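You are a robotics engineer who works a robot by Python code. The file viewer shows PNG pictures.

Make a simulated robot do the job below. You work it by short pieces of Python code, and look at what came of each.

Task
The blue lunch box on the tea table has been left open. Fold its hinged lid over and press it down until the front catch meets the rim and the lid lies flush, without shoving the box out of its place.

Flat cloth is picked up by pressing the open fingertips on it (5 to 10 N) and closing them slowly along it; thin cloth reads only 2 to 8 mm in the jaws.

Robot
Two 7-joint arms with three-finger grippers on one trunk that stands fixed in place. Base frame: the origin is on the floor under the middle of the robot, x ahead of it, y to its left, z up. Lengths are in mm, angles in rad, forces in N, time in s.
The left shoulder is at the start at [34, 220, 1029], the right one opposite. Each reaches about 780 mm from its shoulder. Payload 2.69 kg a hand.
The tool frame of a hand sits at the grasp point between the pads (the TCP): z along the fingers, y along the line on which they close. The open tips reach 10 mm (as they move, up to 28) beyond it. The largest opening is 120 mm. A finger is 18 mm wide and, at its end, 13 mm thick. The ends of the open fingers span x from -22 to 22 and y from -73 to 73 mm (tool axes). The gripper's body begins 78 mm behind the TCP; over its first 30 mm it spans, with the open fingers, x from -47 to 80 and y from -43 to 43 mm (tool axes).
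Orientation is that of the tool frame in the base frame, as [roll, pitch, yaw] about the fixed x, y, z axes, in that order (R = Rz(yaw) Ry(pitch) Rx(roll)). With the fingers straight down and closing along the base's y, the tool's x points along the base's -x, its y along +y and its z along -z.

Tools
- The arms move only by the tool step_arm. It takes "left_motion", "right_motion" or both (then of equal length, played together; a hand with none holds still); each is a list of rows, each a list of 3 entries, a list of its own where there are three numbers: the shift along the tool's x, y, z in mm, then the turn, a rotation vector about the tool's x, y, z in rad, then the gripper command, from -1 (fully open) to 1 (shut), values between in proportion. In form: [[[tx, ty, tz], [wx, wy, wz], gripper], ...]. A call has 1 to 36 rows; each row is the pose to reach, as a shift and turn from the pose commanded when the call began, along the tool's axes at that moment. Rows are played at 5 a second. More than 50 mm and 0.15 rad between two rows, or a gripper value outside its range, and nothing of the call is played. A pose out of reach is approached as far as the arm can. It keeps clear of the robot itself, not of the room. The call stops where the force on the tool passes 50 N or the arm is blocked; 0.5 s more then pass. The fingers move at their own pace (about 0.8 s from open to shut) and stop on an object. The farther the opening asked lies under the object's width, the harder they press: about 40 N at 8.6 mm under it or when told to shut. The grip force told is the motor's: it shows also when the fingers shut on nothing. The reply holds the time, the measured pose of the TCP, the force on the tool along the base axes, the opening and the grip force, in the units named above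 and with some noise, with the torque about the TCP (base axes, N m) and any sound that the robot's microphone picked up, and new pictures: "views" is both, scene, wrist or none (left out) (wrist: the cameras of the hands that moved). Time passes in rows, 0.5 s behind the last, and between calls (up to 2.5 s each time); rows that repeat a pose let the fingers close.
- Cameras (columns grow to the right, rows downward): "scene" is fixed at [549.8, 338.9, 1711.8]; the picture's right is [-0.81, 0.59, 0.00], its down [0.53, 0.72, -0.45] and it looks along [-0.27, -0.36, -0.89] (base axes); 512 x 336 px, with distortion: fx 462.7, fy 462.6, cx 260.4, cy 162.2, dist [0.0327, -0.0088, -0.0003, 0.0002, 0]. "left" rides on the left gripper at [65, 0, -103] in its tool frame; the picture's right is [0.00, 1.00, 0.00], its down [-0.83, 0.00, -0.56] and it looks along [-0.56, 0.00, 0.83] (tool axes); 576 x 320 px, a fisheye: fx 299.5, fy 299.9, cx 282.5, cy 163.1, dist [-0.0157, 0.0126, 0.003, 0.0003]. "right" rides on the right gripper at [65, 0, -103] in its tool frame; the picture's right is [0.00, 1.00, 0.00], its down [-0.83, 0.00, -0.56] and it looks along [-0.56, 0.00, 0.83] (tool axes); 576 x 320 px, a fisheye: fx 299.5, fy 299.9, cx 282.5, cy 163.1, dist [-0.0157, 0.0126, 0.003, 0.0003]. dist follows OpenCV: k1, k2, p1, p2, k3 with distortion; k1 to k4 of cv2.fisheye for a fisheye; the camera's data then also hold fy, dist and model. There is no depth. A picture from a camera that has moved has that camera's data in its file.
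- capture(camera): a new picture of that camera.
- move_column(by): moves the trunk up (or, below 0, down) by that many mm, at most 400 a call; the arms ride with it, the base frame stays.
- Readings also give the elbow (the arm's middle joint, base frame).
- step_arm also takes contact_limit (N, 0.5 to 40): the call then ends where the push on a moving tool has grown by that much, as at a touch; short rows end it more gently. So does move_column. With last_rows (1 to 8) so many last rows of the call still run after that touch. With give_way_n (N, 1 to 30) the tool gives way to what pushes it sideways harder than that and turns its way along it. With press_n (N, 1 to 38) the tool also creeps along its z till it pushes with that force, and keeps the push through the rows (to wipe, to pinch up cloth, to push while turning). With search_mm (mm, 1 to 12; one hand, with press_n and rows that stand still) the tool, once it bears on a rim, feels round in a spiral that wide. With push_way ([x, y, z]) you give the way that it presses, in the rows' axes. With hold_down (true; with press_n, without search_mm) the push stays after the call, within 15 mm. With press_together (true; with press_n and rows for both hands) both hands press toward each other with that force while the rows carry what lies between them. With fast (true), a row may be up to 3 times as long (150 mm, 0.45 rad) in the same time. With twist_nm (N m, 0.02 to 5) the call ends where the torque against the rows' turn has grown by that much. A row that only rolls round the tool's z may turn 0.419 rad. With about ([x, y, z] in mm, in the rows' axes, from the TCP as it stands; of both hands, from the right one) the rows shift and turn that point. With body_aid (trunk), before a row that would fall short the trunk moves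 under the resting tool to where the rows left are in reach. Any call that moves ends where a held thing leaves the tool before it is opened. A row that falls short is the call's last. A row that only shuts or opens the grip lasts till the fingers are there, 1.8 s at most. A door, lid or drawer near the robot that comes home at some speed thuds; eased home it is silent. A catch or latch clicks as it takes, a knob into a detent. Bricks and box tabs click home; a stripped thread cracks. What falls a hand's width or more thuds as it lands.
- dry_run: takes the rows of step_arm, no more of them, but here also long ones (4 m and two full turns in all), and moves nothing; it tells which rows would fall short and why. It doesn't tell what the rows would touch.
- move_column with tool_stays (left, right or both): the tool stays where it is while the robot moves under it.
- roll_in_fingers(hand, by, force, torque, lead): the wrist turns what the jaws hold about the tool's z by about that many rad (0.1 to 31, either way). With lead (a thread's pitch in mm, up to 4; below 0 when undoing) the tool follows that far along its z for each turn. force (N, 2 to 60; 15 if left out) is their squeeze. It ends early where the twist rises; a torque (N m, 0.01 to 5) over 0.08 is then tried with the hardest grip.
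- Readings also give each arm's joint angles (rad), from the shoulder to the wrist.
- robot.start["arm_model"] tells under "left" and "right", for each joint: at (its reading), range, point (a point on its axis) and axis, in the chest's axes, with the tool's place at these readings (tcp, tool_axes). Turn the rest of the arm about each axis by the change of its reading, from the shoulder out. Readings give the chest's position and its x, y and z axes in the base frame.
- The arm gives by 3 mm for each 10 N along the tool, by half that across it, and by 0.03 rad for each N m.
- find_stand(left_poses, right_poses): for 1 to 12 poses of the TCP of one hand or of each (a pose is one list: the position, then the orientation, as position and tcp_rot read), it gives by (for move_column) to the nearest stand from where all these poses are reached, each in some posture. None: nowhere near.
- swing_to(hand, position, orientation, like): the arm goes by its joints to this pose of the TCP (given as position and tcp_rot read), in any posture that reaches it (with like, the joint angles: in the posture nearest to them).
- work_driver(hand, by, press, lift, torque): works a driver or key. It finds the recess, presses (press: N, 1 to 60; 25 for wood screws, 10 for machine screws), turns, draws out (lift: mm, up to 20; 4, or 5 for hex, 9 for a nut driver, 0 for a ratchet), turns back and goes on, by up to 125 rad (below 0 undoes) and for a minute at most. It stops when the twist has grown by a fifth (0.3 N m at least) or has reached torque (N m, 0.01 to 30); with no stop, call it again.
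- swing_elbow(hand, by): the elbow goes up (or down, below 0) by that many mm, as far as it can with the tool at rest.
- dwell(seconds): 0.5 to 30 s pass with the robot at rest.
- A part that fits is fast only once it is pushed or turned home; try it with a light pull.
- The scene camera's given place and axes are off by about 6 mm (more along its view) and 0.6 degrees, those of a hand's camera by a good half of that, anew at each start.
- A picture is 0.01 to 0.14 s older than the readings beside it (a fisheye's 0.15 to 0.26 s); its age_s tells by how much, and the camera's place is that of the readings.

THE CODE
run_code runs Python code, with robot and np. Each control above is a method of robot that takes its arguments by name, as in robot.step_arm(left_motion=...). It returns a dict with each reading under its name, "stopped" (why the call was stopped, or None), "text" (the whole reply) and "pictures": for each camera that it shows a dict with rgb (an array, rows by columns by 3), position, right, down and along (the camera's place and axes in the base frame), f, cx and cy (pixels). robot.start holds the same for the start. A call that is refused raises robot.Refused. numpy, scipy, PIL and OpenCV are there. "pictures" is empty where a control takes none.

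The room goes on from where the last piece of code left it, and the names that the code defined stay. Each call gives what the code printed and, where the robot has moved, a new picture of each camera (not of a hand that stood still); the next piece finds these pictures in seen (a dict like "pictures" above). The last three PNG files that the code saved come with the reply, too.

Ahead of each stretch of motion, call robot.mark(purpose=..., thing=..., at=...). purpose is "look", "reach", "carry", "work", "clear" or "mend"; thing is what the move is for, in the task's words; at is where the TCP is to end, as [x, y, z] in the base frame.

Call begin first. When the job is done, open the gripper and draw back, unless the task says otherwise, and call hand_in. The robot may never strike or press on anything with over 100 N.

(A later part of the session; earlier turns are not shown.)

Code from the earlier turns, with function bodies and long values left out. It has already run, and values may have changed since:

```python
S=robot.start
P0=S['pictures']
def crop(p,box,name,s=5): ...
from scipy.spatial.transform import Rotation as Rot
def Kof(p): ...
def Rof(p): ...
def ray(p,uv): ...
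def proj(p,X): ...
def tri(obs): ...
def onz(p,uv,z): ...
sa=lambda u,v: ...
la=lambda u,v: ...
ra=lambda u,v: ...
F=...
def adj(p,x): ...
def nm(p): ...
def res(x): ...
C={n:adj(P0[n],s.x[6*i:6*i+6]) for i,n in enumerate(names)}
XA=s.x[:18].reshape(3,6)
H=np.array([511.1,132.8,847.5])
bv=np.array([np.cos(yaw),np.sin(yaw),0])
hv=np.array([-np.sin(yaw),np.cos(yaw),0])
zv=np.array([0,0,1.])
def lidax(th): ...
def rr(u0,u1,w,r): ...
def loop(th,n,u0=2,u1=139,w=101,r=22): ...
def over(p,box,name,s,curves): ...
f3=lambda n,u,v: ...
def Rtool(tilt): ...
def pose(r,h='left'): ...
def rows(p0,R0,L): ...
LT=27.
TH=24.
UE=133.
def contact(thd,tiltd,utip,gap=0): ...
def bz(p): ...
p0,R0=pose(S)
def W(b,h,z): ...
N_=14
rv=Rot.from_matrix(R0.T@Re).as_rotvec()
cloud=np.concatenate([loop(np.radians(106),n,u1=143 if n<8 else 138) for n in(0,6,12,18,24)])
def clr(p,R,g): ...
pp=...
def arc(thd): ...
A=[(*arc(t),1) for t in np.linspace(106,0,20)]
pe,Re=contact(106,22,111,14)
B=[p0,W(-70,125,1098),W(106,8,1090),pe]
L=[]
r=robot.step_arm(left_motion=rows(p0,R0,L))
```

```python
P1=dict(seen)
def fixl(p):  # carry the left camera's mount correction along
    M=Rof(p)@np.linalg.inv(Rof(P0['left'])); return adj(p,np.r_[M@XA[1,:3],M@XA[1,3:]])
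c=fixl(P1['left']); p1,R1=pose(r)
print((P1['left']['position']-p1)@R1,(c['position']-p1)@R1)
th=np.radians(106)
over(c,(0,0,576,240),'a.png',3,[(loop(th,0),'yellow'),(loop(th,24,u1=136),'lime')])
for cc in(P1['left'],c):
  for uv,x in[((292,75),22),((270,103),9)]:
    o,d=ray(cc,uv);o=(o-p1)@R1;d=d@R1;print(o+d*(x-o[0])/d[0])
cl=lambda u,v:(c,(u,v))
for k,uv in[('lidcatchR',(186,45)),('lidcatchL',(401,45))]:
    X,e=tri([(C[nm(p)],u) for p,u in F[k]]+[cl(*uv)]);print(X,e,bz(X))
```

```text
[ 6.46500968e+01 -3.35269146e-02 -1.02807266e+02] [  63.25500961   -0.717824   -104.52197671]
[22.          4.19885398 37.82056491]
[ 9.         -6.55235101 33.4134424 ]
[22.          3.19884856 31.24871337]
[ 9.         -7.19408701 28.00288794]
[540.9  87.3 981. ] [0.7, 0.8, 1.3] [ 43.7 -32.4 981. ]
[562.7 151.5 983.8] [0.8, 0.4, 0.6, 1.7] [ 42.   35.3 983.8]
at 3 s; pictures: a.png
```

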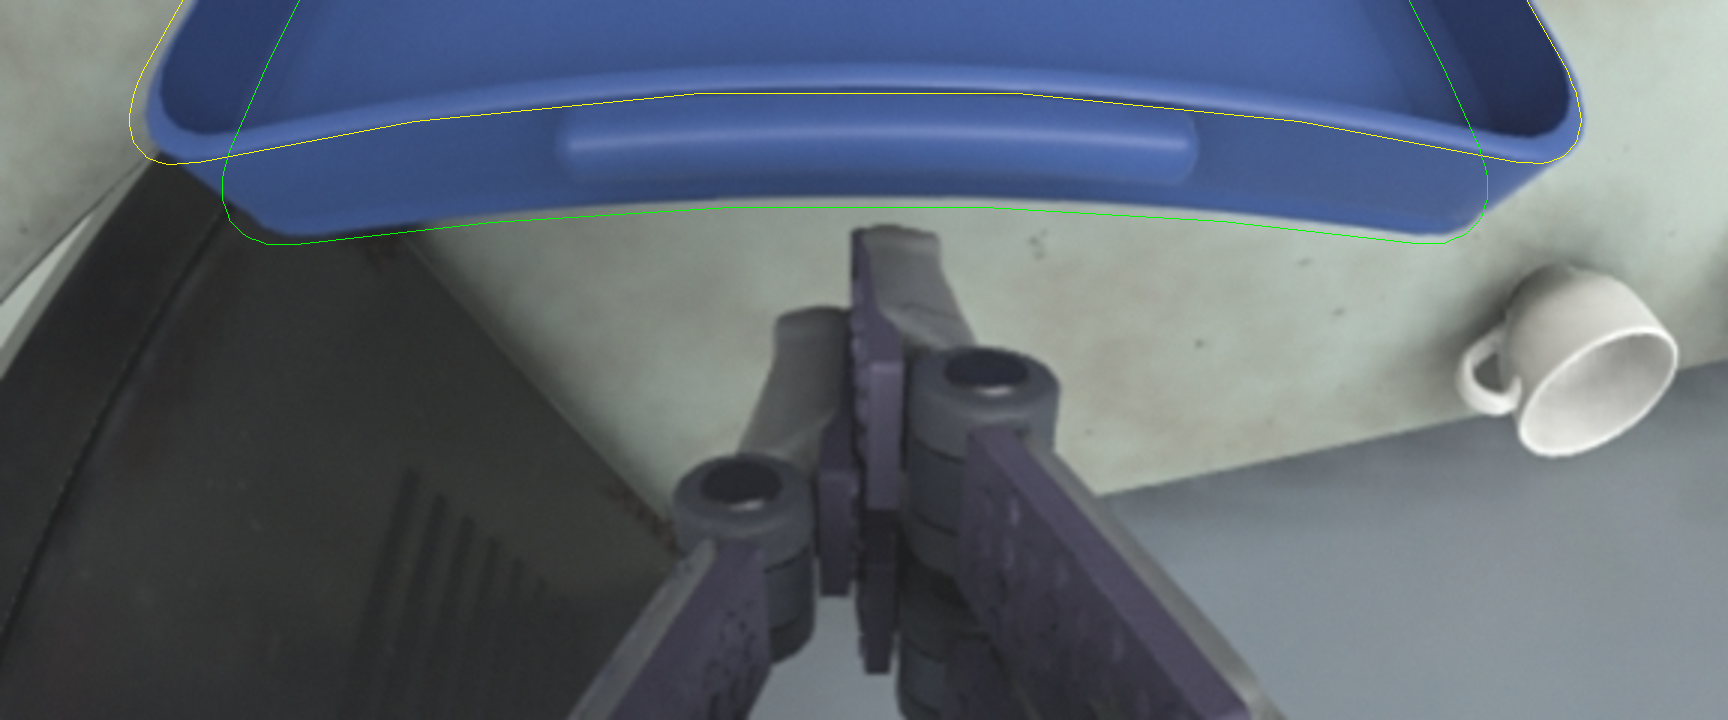

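```python
L=[(*contact(106,22,111,g),1) for g in(7,1)]+[(*arc(t),1) for t in np.linspace(104,60,15)]
robot.mark(purpose='work',thing='lid of the blue lunch box',at=L[-1][0].tolist())
r=robot.step_arm(left_motion=rows(pe,Re,L))
pc,Rc=L[-1][:2]
def show(r): print({k:r[k] for k in r if k.startswith('left') or k in('stopped','time_s','sound','sounds')})
print(r['text'],pc)
```

```text
time_s: 7.2
left_position: [493.6, 140.0, 987.3]
left_tcp_rot: [3.141, 0.192, 2.789]
left_force: [-0.2, 0.0, 0.0]
left_wrist_torque: [0.02, 0.03, -0.03]
left_grip_width: 0.2
left_grip_force: 30.6
left_joint angles: [2.962, -0.37, -0.232, 1.435, 0.559, -1.117, -0.56]
left_elbow: [192.3, 121.6, 1253.6]
right_position: [276.2, -47.2, 1177.0]
right_tcp_rot: [3.141, 0.0, -3.139]
right_force: [-0.4, -0.4, 0.0]
right_wrist_torque: [-0.02, -0.02, 0.04]
right_grip_width: 120.3
right_grip_force: 0.1
right_joint angles: [2.96, 0.262, 1.45, 1.34, -0.578, -1.934, 1.21]
right_elbow: [176.2, -269.6, 1279.2]
left joints allow a turn about the tool's z of: [2.443, -3.491]
trunk travel left (down, up): [-394.0, 44.0]
chest position: [14.6, 0.8, 1035.1]
chest axes: [[0.9473, 0.0, -0.3204], [0.0, 1.0, 0.0], [0.3204, 0.0, 0.9473]]
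heard: click [493.3062953  139.33762313 987.59482903]
at 7 s; pictures: scene, left
```

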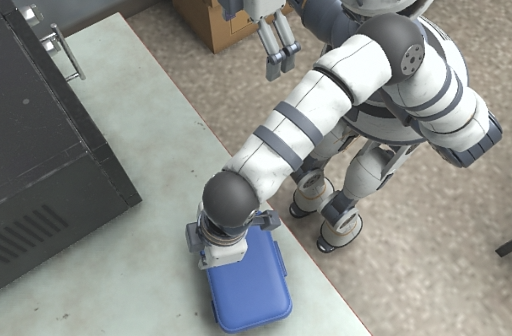

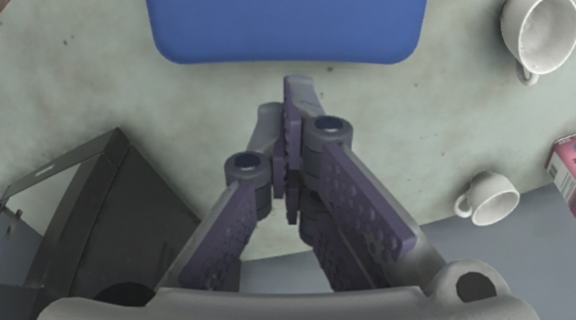

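```python
P2=dict(seen); P2['right']=robot.capture(camera='right')['pictures']['right']
cur=[(loop(0,0),'red'),(loop(0,23,u0=4,u1=136,w=99),'lime')]
over(adj(P2['scene'],XA[0]),(130,190,320,336),'a.png',6,cur)
over(adj(P2['right'],XA[2]),(310,65,470,200),'b.png',7,cur)
crop(P2['right'],(310,65,470,200),'c.png',7)
```

```text
at 7 s; pictures: a.png, b.png, c.png
```

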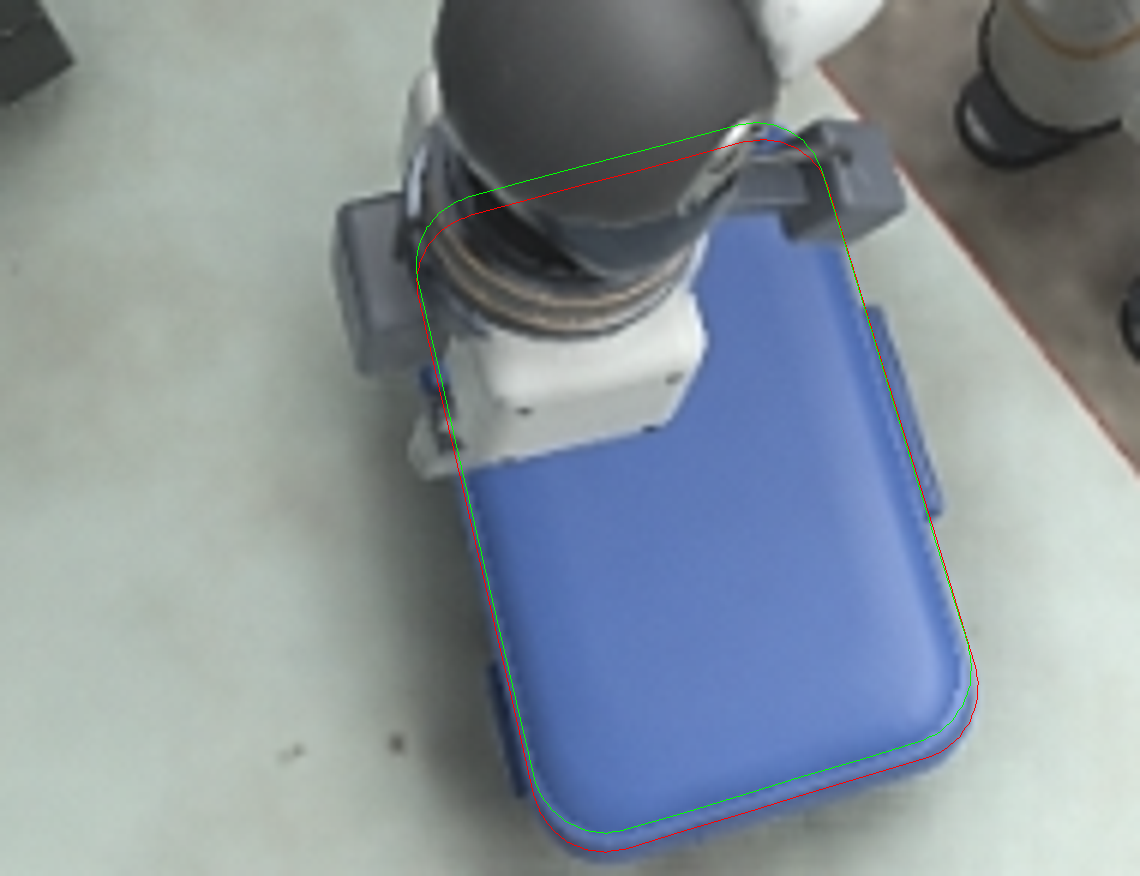

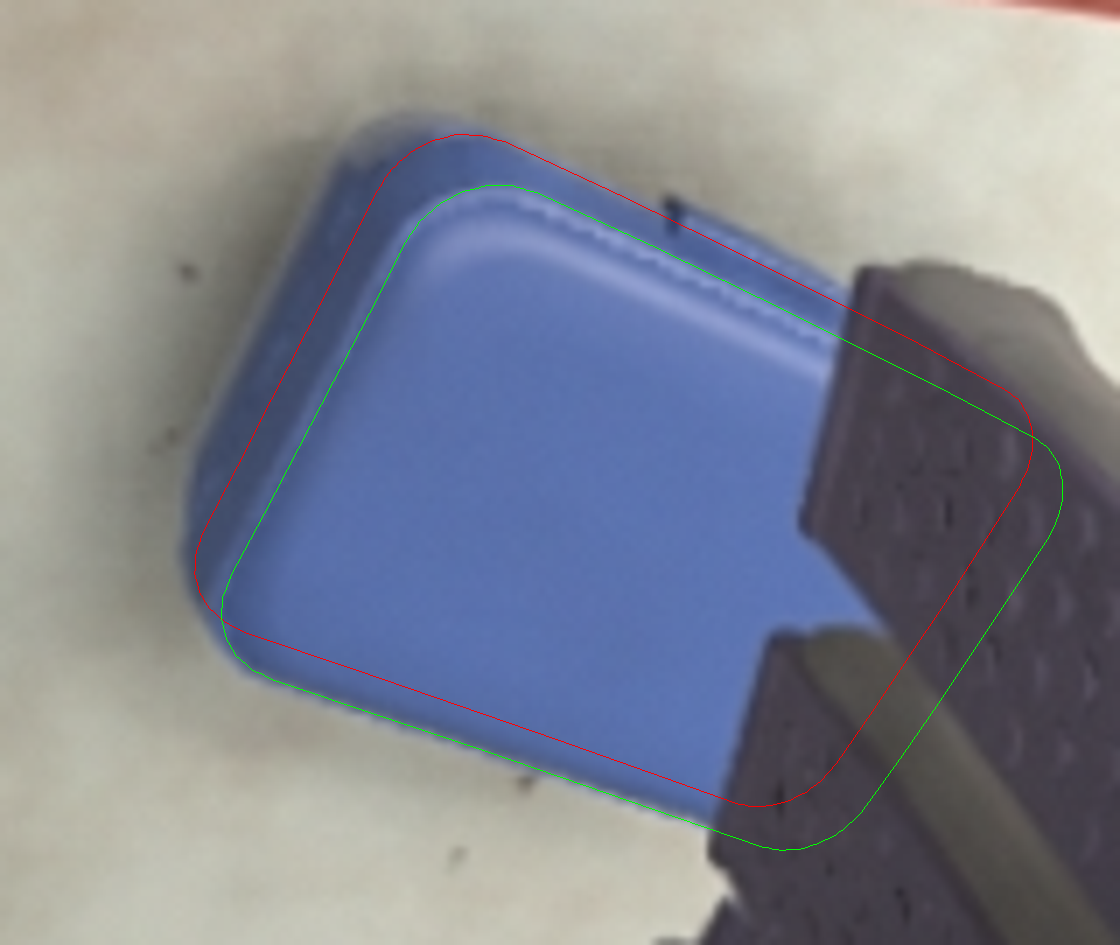

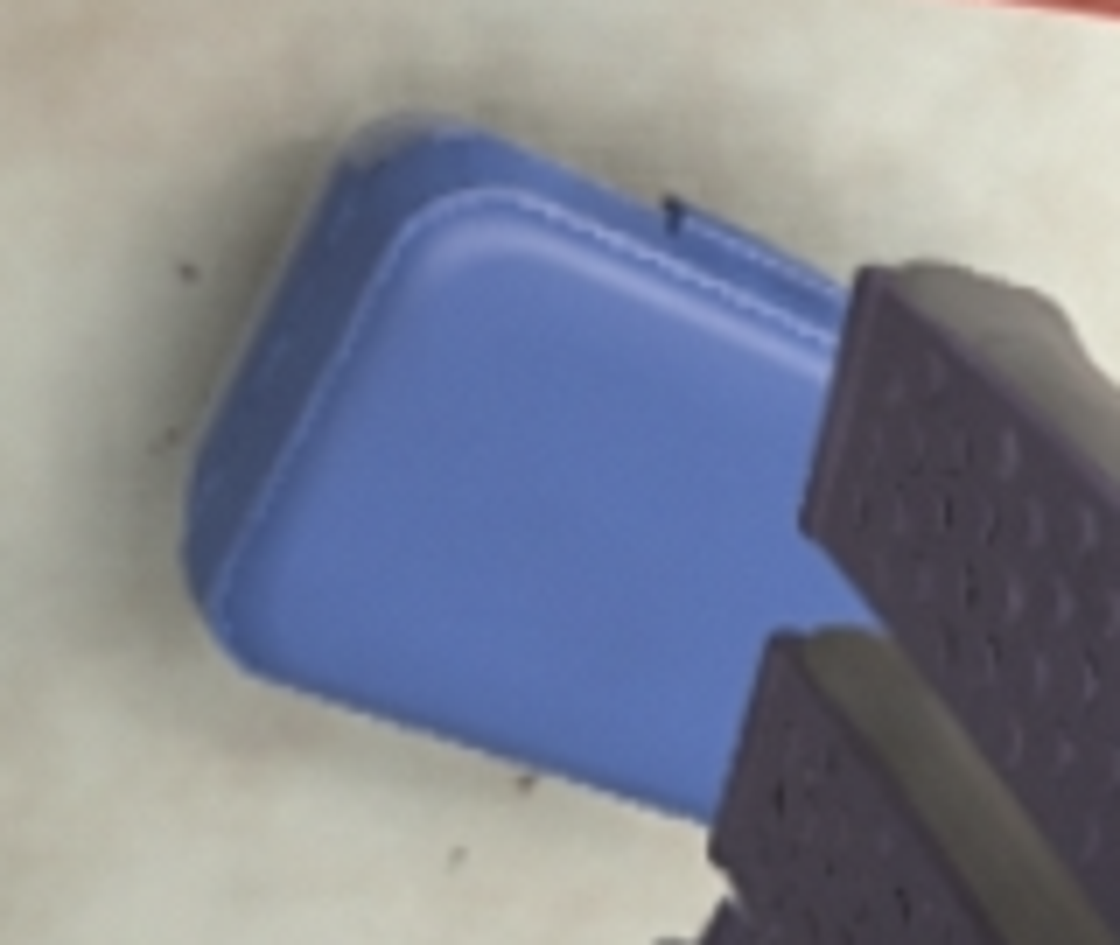

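```python
pa=W(-99,0,916); B=[pc,W(-62,0,975),W(-99,0,955),pa];L=[]
for i in range(1,8):
    x=i/7; t=0.5*x+0.5*(3*x*x-2*x**3)
    L.append(((1-t)**3*B[0]+3*t*(1-t)**2*B[1]+3*t*t*(1-t)*B[2]+t**3*B[3],Rtool(0.19*max(0,1-t/0.9)),1))
robot.mark(purpose='reach',thing='front of the lunch box lid',at=pa.tolist())
r=robot.step_arm(left_motion=rows(pc,Rc,L)); show(r)
if not r['stopped'] and np.linalg.norm(r['left_force'])<3:
    robot.mark(purpose='work',thing='lid of the blue lunch box, at the front catch',at=W(-99,0,899).tolist())
    r=robot.step_arm(left_motion=[[[0,0,d],[0,0,0],1] for d in[4,7]+list(range(9,28,2))],contact_limit=12)
    print(r['text'])
```

```text
{'stopped': None, 'time_s': 7.8, 'left_position': [484.5, 143.8, 983.1], 'left_tcp_rot': [-3.141, 0.166, 2.791], 'left_force': [1.0, -0.1, -0.1], 'left_wrist_torque': [-0.01, 0.0, -0.02], 'left_grip_width': 0.2, 'left_grip_force': 30.2, 'left_joint angles': [2.965, -0.408, -0.278, 1.468, 0.606, -1.145, -0.606], 'left_elbow': [185.7, 113.8, 1250.8], 'left hand out of reach, approached as far as the arm can': 'row 2 (row 2: joint 1, 2 at its end (1 is at the shoulder); short by 21.0 mm and 0.017 rad)', "left joints allow a turn about the tool's z of": [2.269, -3.491]}
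time_s: 10.6
left_position: [487.9, 141.5, 956.7]
left_tcp_rot: [3.14, 0.165, 2.791]
left_force: [-0.2, 0.5, -1.6]
left_wrist_torque: [0.02, -0.02, 0.01]
left_grip_width: 0.2
left_grip_force: 30.8
left_joint angles: [2.95, -0.23, -0.04, 1.492, 0.314, -0.986, -0.408]
left_elbow: [196.6, 157.8, 1264.1]
right_position: [276.2, -47.0, 1177.3]
right_tcp_rot: [3.141, 0.0, -3.139]
right_force: [-0.7, -0.3, 0.7]
right_wrist_torque: [-0.02, -0.01, 0.01]
right_grip_width: 120.3
right_grip_force: 0.0
right_joint angles: [2.96, 0.262, 1.45, 1.34, -0.578, -1.934, 1.21]
right_elbow: [175.2, -267.5, 1279.9]
left joints allow a turn about the tool's z of: [3.491, -3.491]
trunk travel left (down, up): [-394.0, 44.0]
chest position: [14.6, 0.9, 1035.3]
chest axes: [[0.9474, 0.0, -0.3199], [0.0, 1.0, -0.0001], [0.3199, 0.0001, 0.9474]]
at 11 s; pictures: scene, left
```

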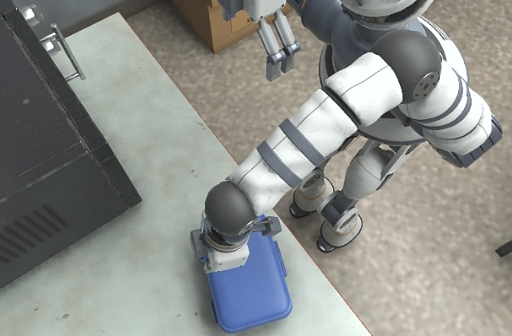

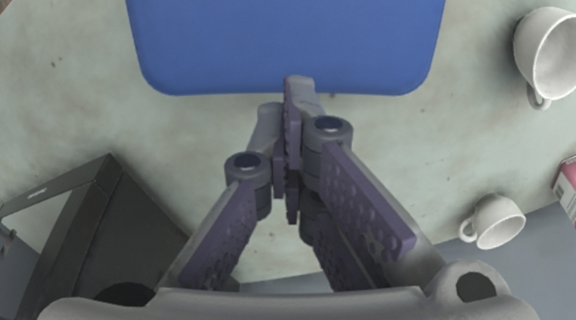

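```python
pc,Rc=pose(r);print(bz(pc))
def plan(tf,n=7):
    pa=W(-99,0,916-28)-28*Rtool(tf)[:,2]+22*np.sin(tf)*zv; B=[pc,W(-62,0,950),pa+[0,0,22],pa];L=[]
    for i in range(1,n+1):
        x=i/n; t=0.5*x+0.5*(3*x*x-2*x**3)
        L.append(((1-t)**3*B[0]+3*t*(1-t)**2*B[1]+3*t*t*(1-t)*B[2]+t**3*B[3],Rtool(0.165+(tf-0.165)*t),1))
    return L
for tf in(0,0.08,0.165):
    L=plan(tf);print(tf,robot.dry_run(left_motion=rows(pc,Rc,L+[(L[-1][0]-[0,0,25],L[-1][1],1)]))['text'])
```

```text
[-2.480e+01  2.000e-01  9.567e+02]
0 every row is in reach
0.08 every row is in reach
0.165 every row is in reach
at 11 s; pictures: scene
```

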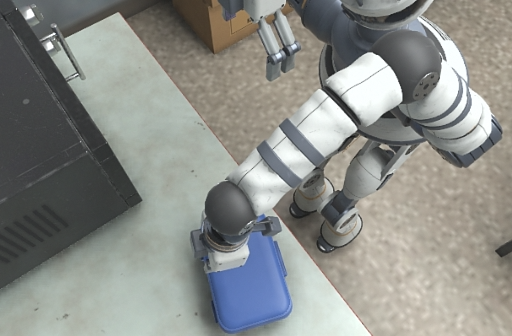

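```python
L=plan(0);pa=L[-1][0]
robot.mark(purpose='reach',thing='front of the lunch box lid',at=pa.tolist())
r=robot.step_arm(left_motion=rows(pc,Rc,L)); show(r)
if not r['stopped'] and np.linalg.norm(pose(r)[0]-pa)<4 and np.linalg.norm(r['left_force'])<3:
    robot.mark(purpose='work',thing='lid of the blue lunch box, at the front catch',at=W(-99,0,899).tolist())
    r=robot.step_arm(left_motion=[[[0,0,d],[0,0,0],1] for d in[4,7]+list(range(9,28,2))],contact_limit=12)
    print(r['text'])
```

```text
{'stopped': None, 'time_s': 14.0, 'left_position': [418.3, 168.5, 916.0], 'left_tcp_rot': [-3.14, 0.001, 2.793], 'left_force': [-0.2, 0.6, -0.5], 'left_wrist_torque': [0.04, 0.0, 0.0], 'left_grip_width': 0.2, 'left_grip_force': 29.9, 'left_joint angles': [2.532, 0.63, 1.072, 1.751, -1.086, -1.408, 0.602], 'left_elbow': [242.7, 374.3, 1167.0], "left joints allow a turn about the tool's z of": [3.665, -2.967]}
time_s: 16.6
left_position: [418.9, 168.0, 899.9]
left_tcp_rot: [-3.14, 0.001, 2.793]
left_force: [-0.4, 0.0, -0.3]
left_wrist_torque: [-0.01, 0.01, 0.0]
left_grip_width: 0.2
left_grip_force: 34.3
left_joint angles: [2.515, 0.628, 1.047, 1.77, -1.107, -1.365, 0.613]
left_elbow: [247.3, 371.3, 1165.7]
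right_position: [275.9, -47.3, 1177.4]
right_tcp_rot: [3.141, 0.0, -3.139]
right_force: [-0.5, -0.6, -0.6]
right_wrist_torque: [0.01, 0.0, 0.0]
right_grip_width: 120.3
right_grip_force: 0.1
right_joint angles: [2.96, 0.264, 1.45, 1.34, -0.576, -1.934, 1.21]
right_elbow: [175.2, -267.5, 1279.9]
left joints allow a turn about the tool's z of: [3.665, -3.142]
trunk travel left (down, up): [-394.0, 44.0]
chest position: [14.3, 0.8, 1035.4]
chest axes: [[0.9477, 0.0, -0.3193], [0.0, 1.0, 0.0], [0.3193, 0.0, 0.9477]]
stopped in row 10 (left hand): the force on the tool changed by as much as was asked; the commanded pose now lies on the row's line, as far along as the tool got
at 17 s; pictures: scene, left
```

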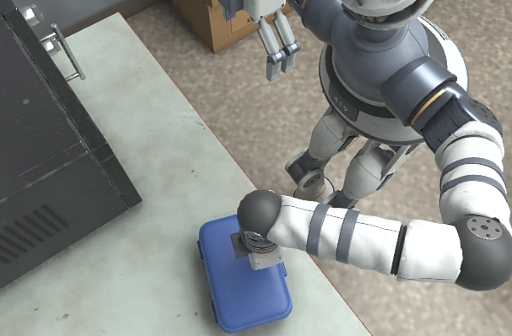

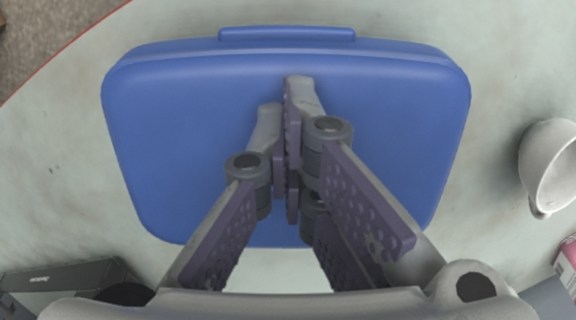

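```python
P3=dict(seen)
def avg(n,k=4):
    ps=[robot.capture(camera=n)['pictures'][n] for _ in range(k)]
    q=dict(ps[-1]);q['rgb']=np.mean([p['rgb'].astype(float) for p in ps],0).astype(np.uint8)
    for a in('position','right','down','along'): q[a]=np.mean([p[a] for p in ps],0)
    return q
P3['right']=avg('right')
cur=[(loop(0,0),'red'),(loop(0,21,u0=4,u1=136,w=99),'lime')]
crop(P3['scene'],(180,200,320,336),'a.png',8)
over(fixl(P3['left']),(80,0,500,270),'b.png',4,cur)
crop(P3['right'],(320,65,450,185),'c.png',9)
```

```text
at 17 s; pictures: a.png, b.png, c.png
```

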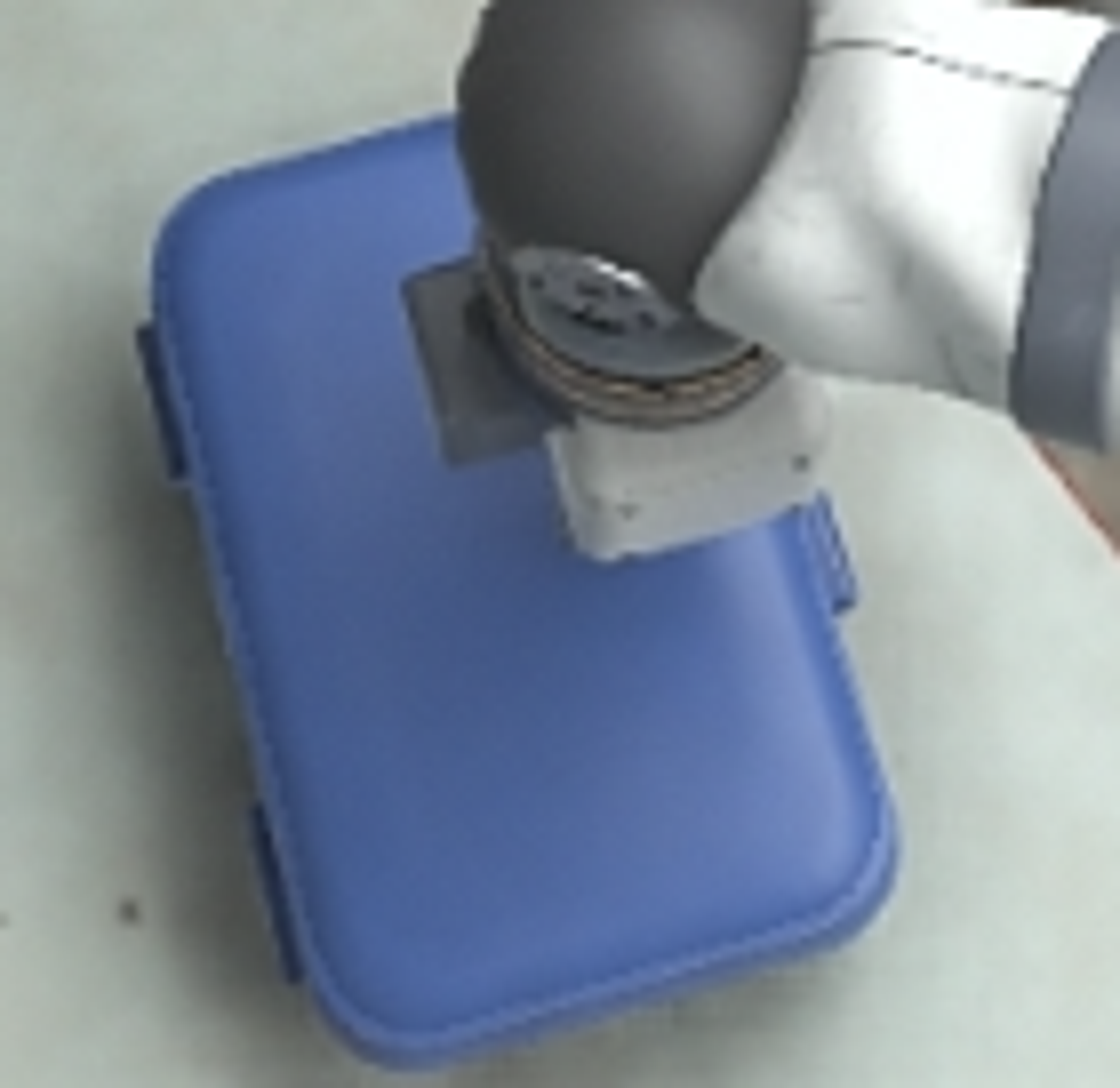

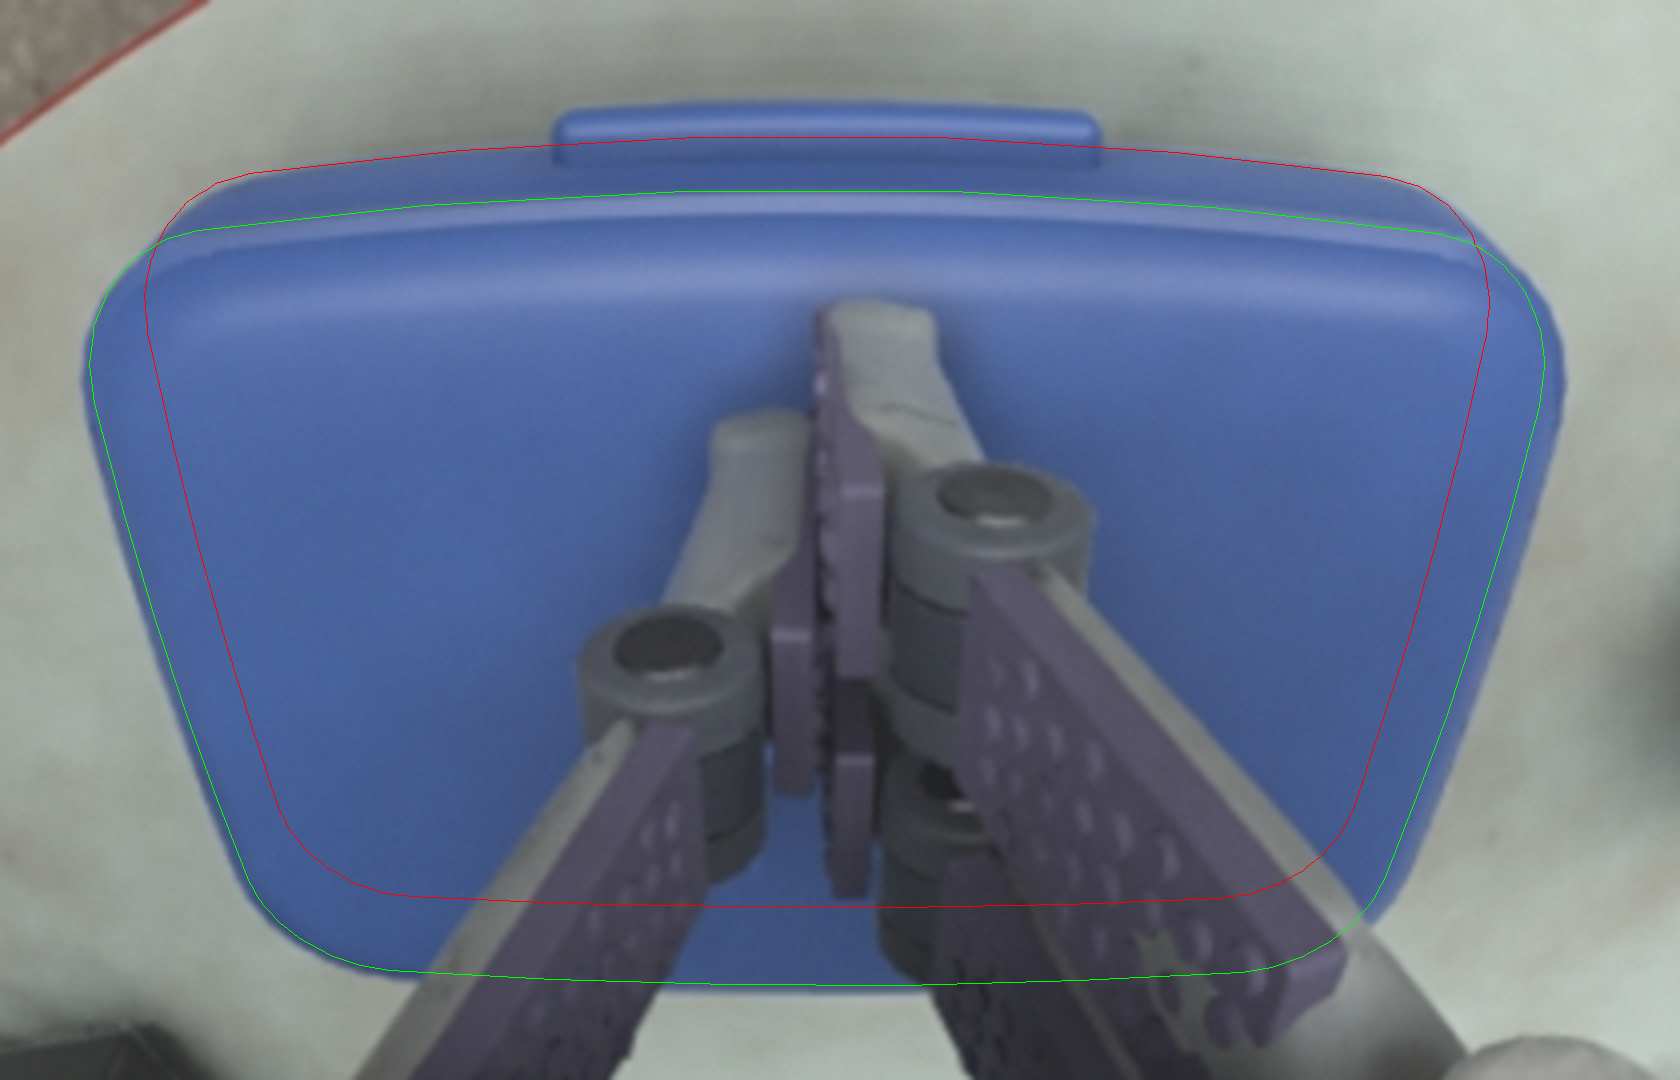

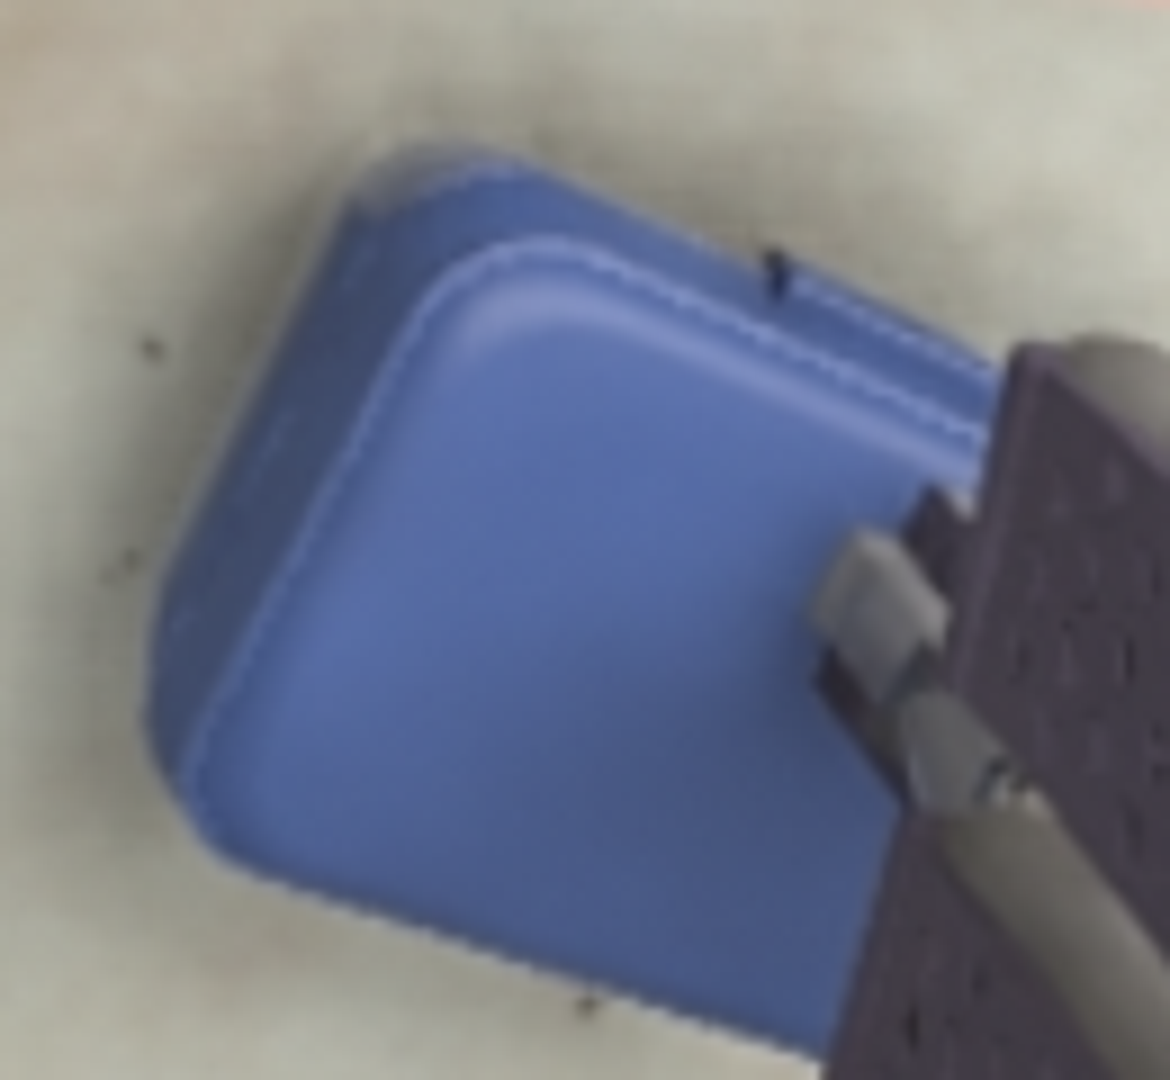

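```python
g=lambda p,box,s,u,v:(p,(box[0]+(u+.5)/s-.5,box[1]+(v+.5)/s-.5))
cs,cL,cR=adj(P3['scene'],XA[0]),fixl(P3['left']),adj(P3['right'],XA[2])
for o in([g(cs,(180,200),8,850,603),g(cL,(80,0),4,1098,128)],[g(cR,(320,65),9,783,280),g(cL,(80,0),4,557,127)]):
    X,e=tri(o);print(bz(X),e)
for z in(848,852,856,860):
    print(z,np.linalg.norm(onz(*g(cL,(80,0),4,1101,150),z)-onz(*g(cL,(80,0),4,554,150),z)))
```

```text
[-141.6   34.4  854.6] [0.9, 0.9]
[-141.6  -33.   852.6] [0.4, 0.4]
848 71.45858940673264
852 69.65586838163745
856 67.72510612763926
860 66.0504352748716
at 17 s; pictures: none, as the robot has not moved
```

```python
pc,Rc=pose(r)
L=[(pc+np.array(d,float),Rc,gq) for d,gq in[([0,0,12],1),([-1,4,38],.7),([-4,18,70],.1),([-8,42,98],-.5),([-12,68,116],-1),([-14,84,124],-1)]]
t=robot.dry_run(left_motion=rows(pc,Rc,L))['text'];print(t)
if 'every row is in reach' in t:
    robot.mark(purpose='clear',thing='blue lunch box',at=L[-1][0].tolist())
    r=robot.step_arm(left_motion=rows(pc,Rc,L));print(r['text'])
    q=robot.capture(camera='scene')['pictures']['scene']
    over(adj(q,XA[0]),(130,190,320,336),'a.png',6,cur)
    q=robot.capture(camera='right')['pictures']['right']
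    over(adj(q,XA[2]),(310,65,470,200),'b.png',7,cur)
```

```text
every row is in reach
time_s: 18.2
left_position: [404.5, 253.0, 1024.3]
left_tcp_rot: [-3.132, 0.004, 2.789]
left_force: [0.0, 0.2, 0.3]
left_wrist_torque: [0.01, -0.01, 0.01]
left_grip_width: 119.9
left_grip_force: 0.1
left_joint angles: [2.751, 0.791, 1.089, 1.611, -0.99, -1.714, 0.367]
left_elbow: [185.9, 410.8, 1189.8]
right_position: [276.2, -47.3, 1177.2]
right_tcp_rot: [3.139, 0.0, -3.139]
right_force: [-0.8, 0.1, -0.8]
right_wrist_torque: [-0.05, 0.01, 0.0]
right_grip_width: 120.3
right_grip_force: 0.1
right_joint angles: [2.958, 0.264, 1.45, 1.342, -0.578, -1.932, 1.21]
right_elbow: [175.2, -267.5, 1279.9]
left joints allow a turn about the tool's z of: [3.491, -2.793]
trunk travel left (down, up): [-394.0, 44.0]
chest position: [14.3, 0.7, 1035.7]
chest axes: [[0.948, 0.0, -0.3184], [0.0, 1.0, 0.0001], [0.3184, -0.0001, 0.948]]
at 18 s; pictures: scene, left, a.png, b.png
```

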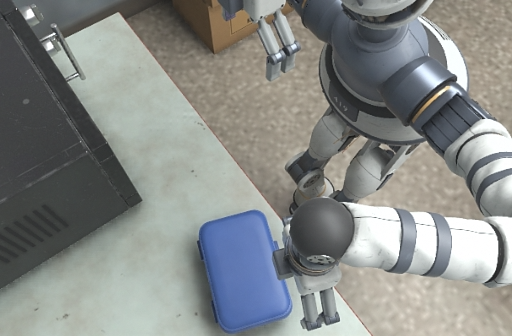

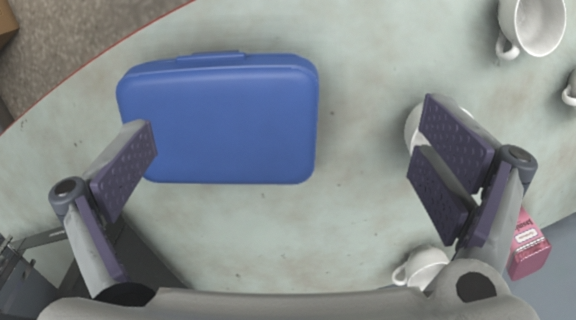

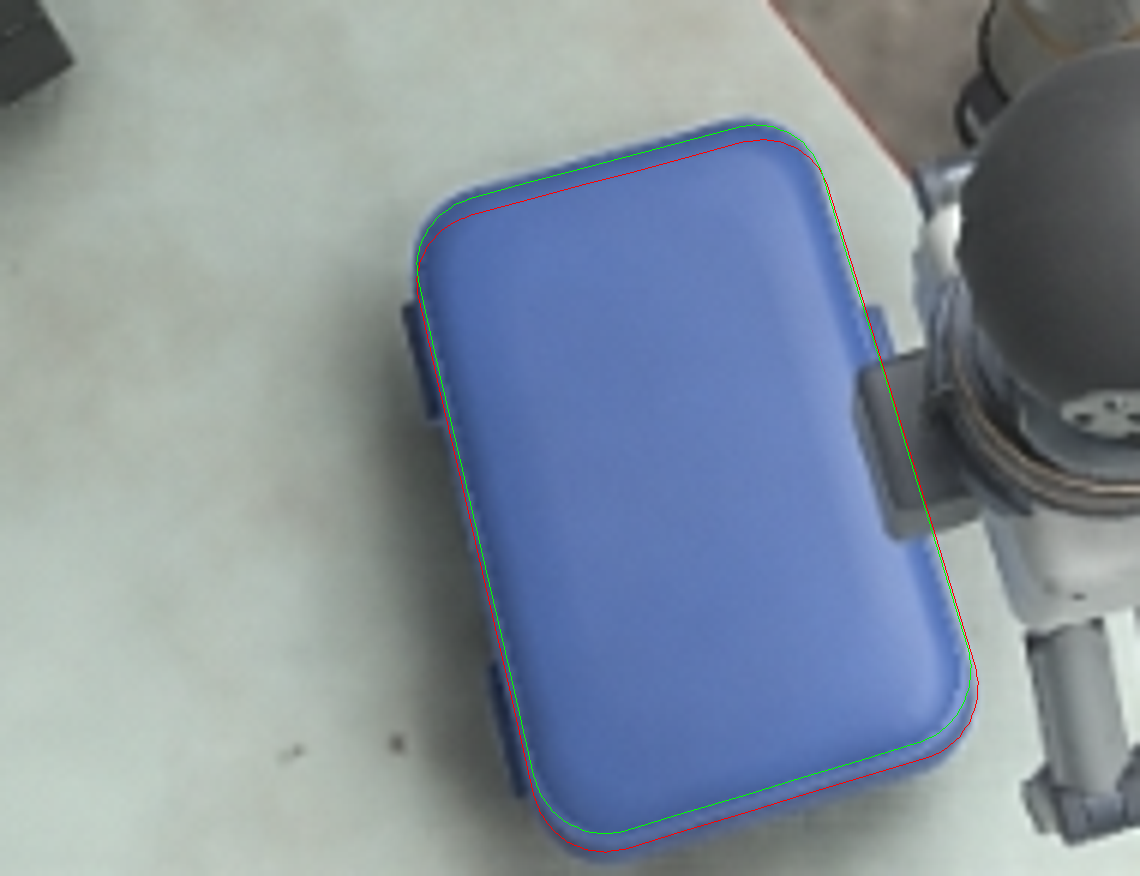

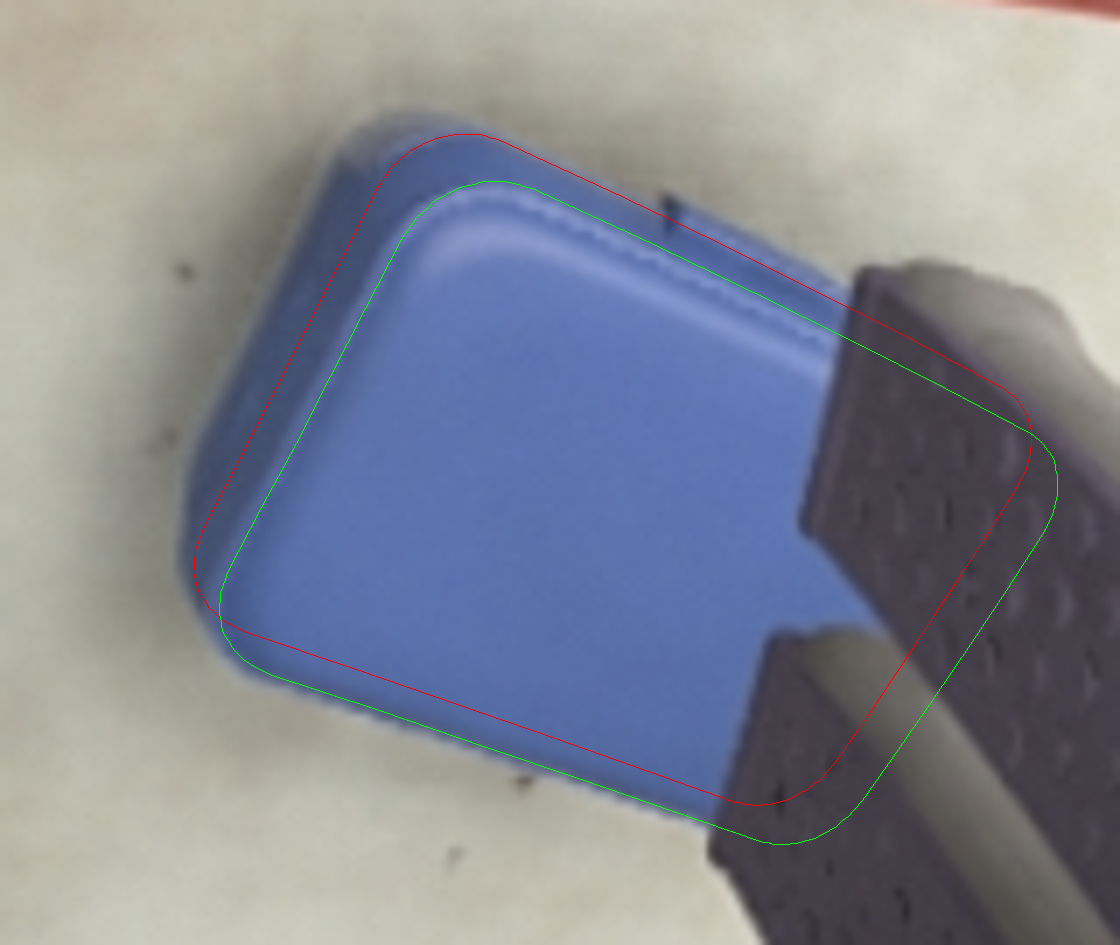

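Request:
hand_in()

```text
Handed in.
```

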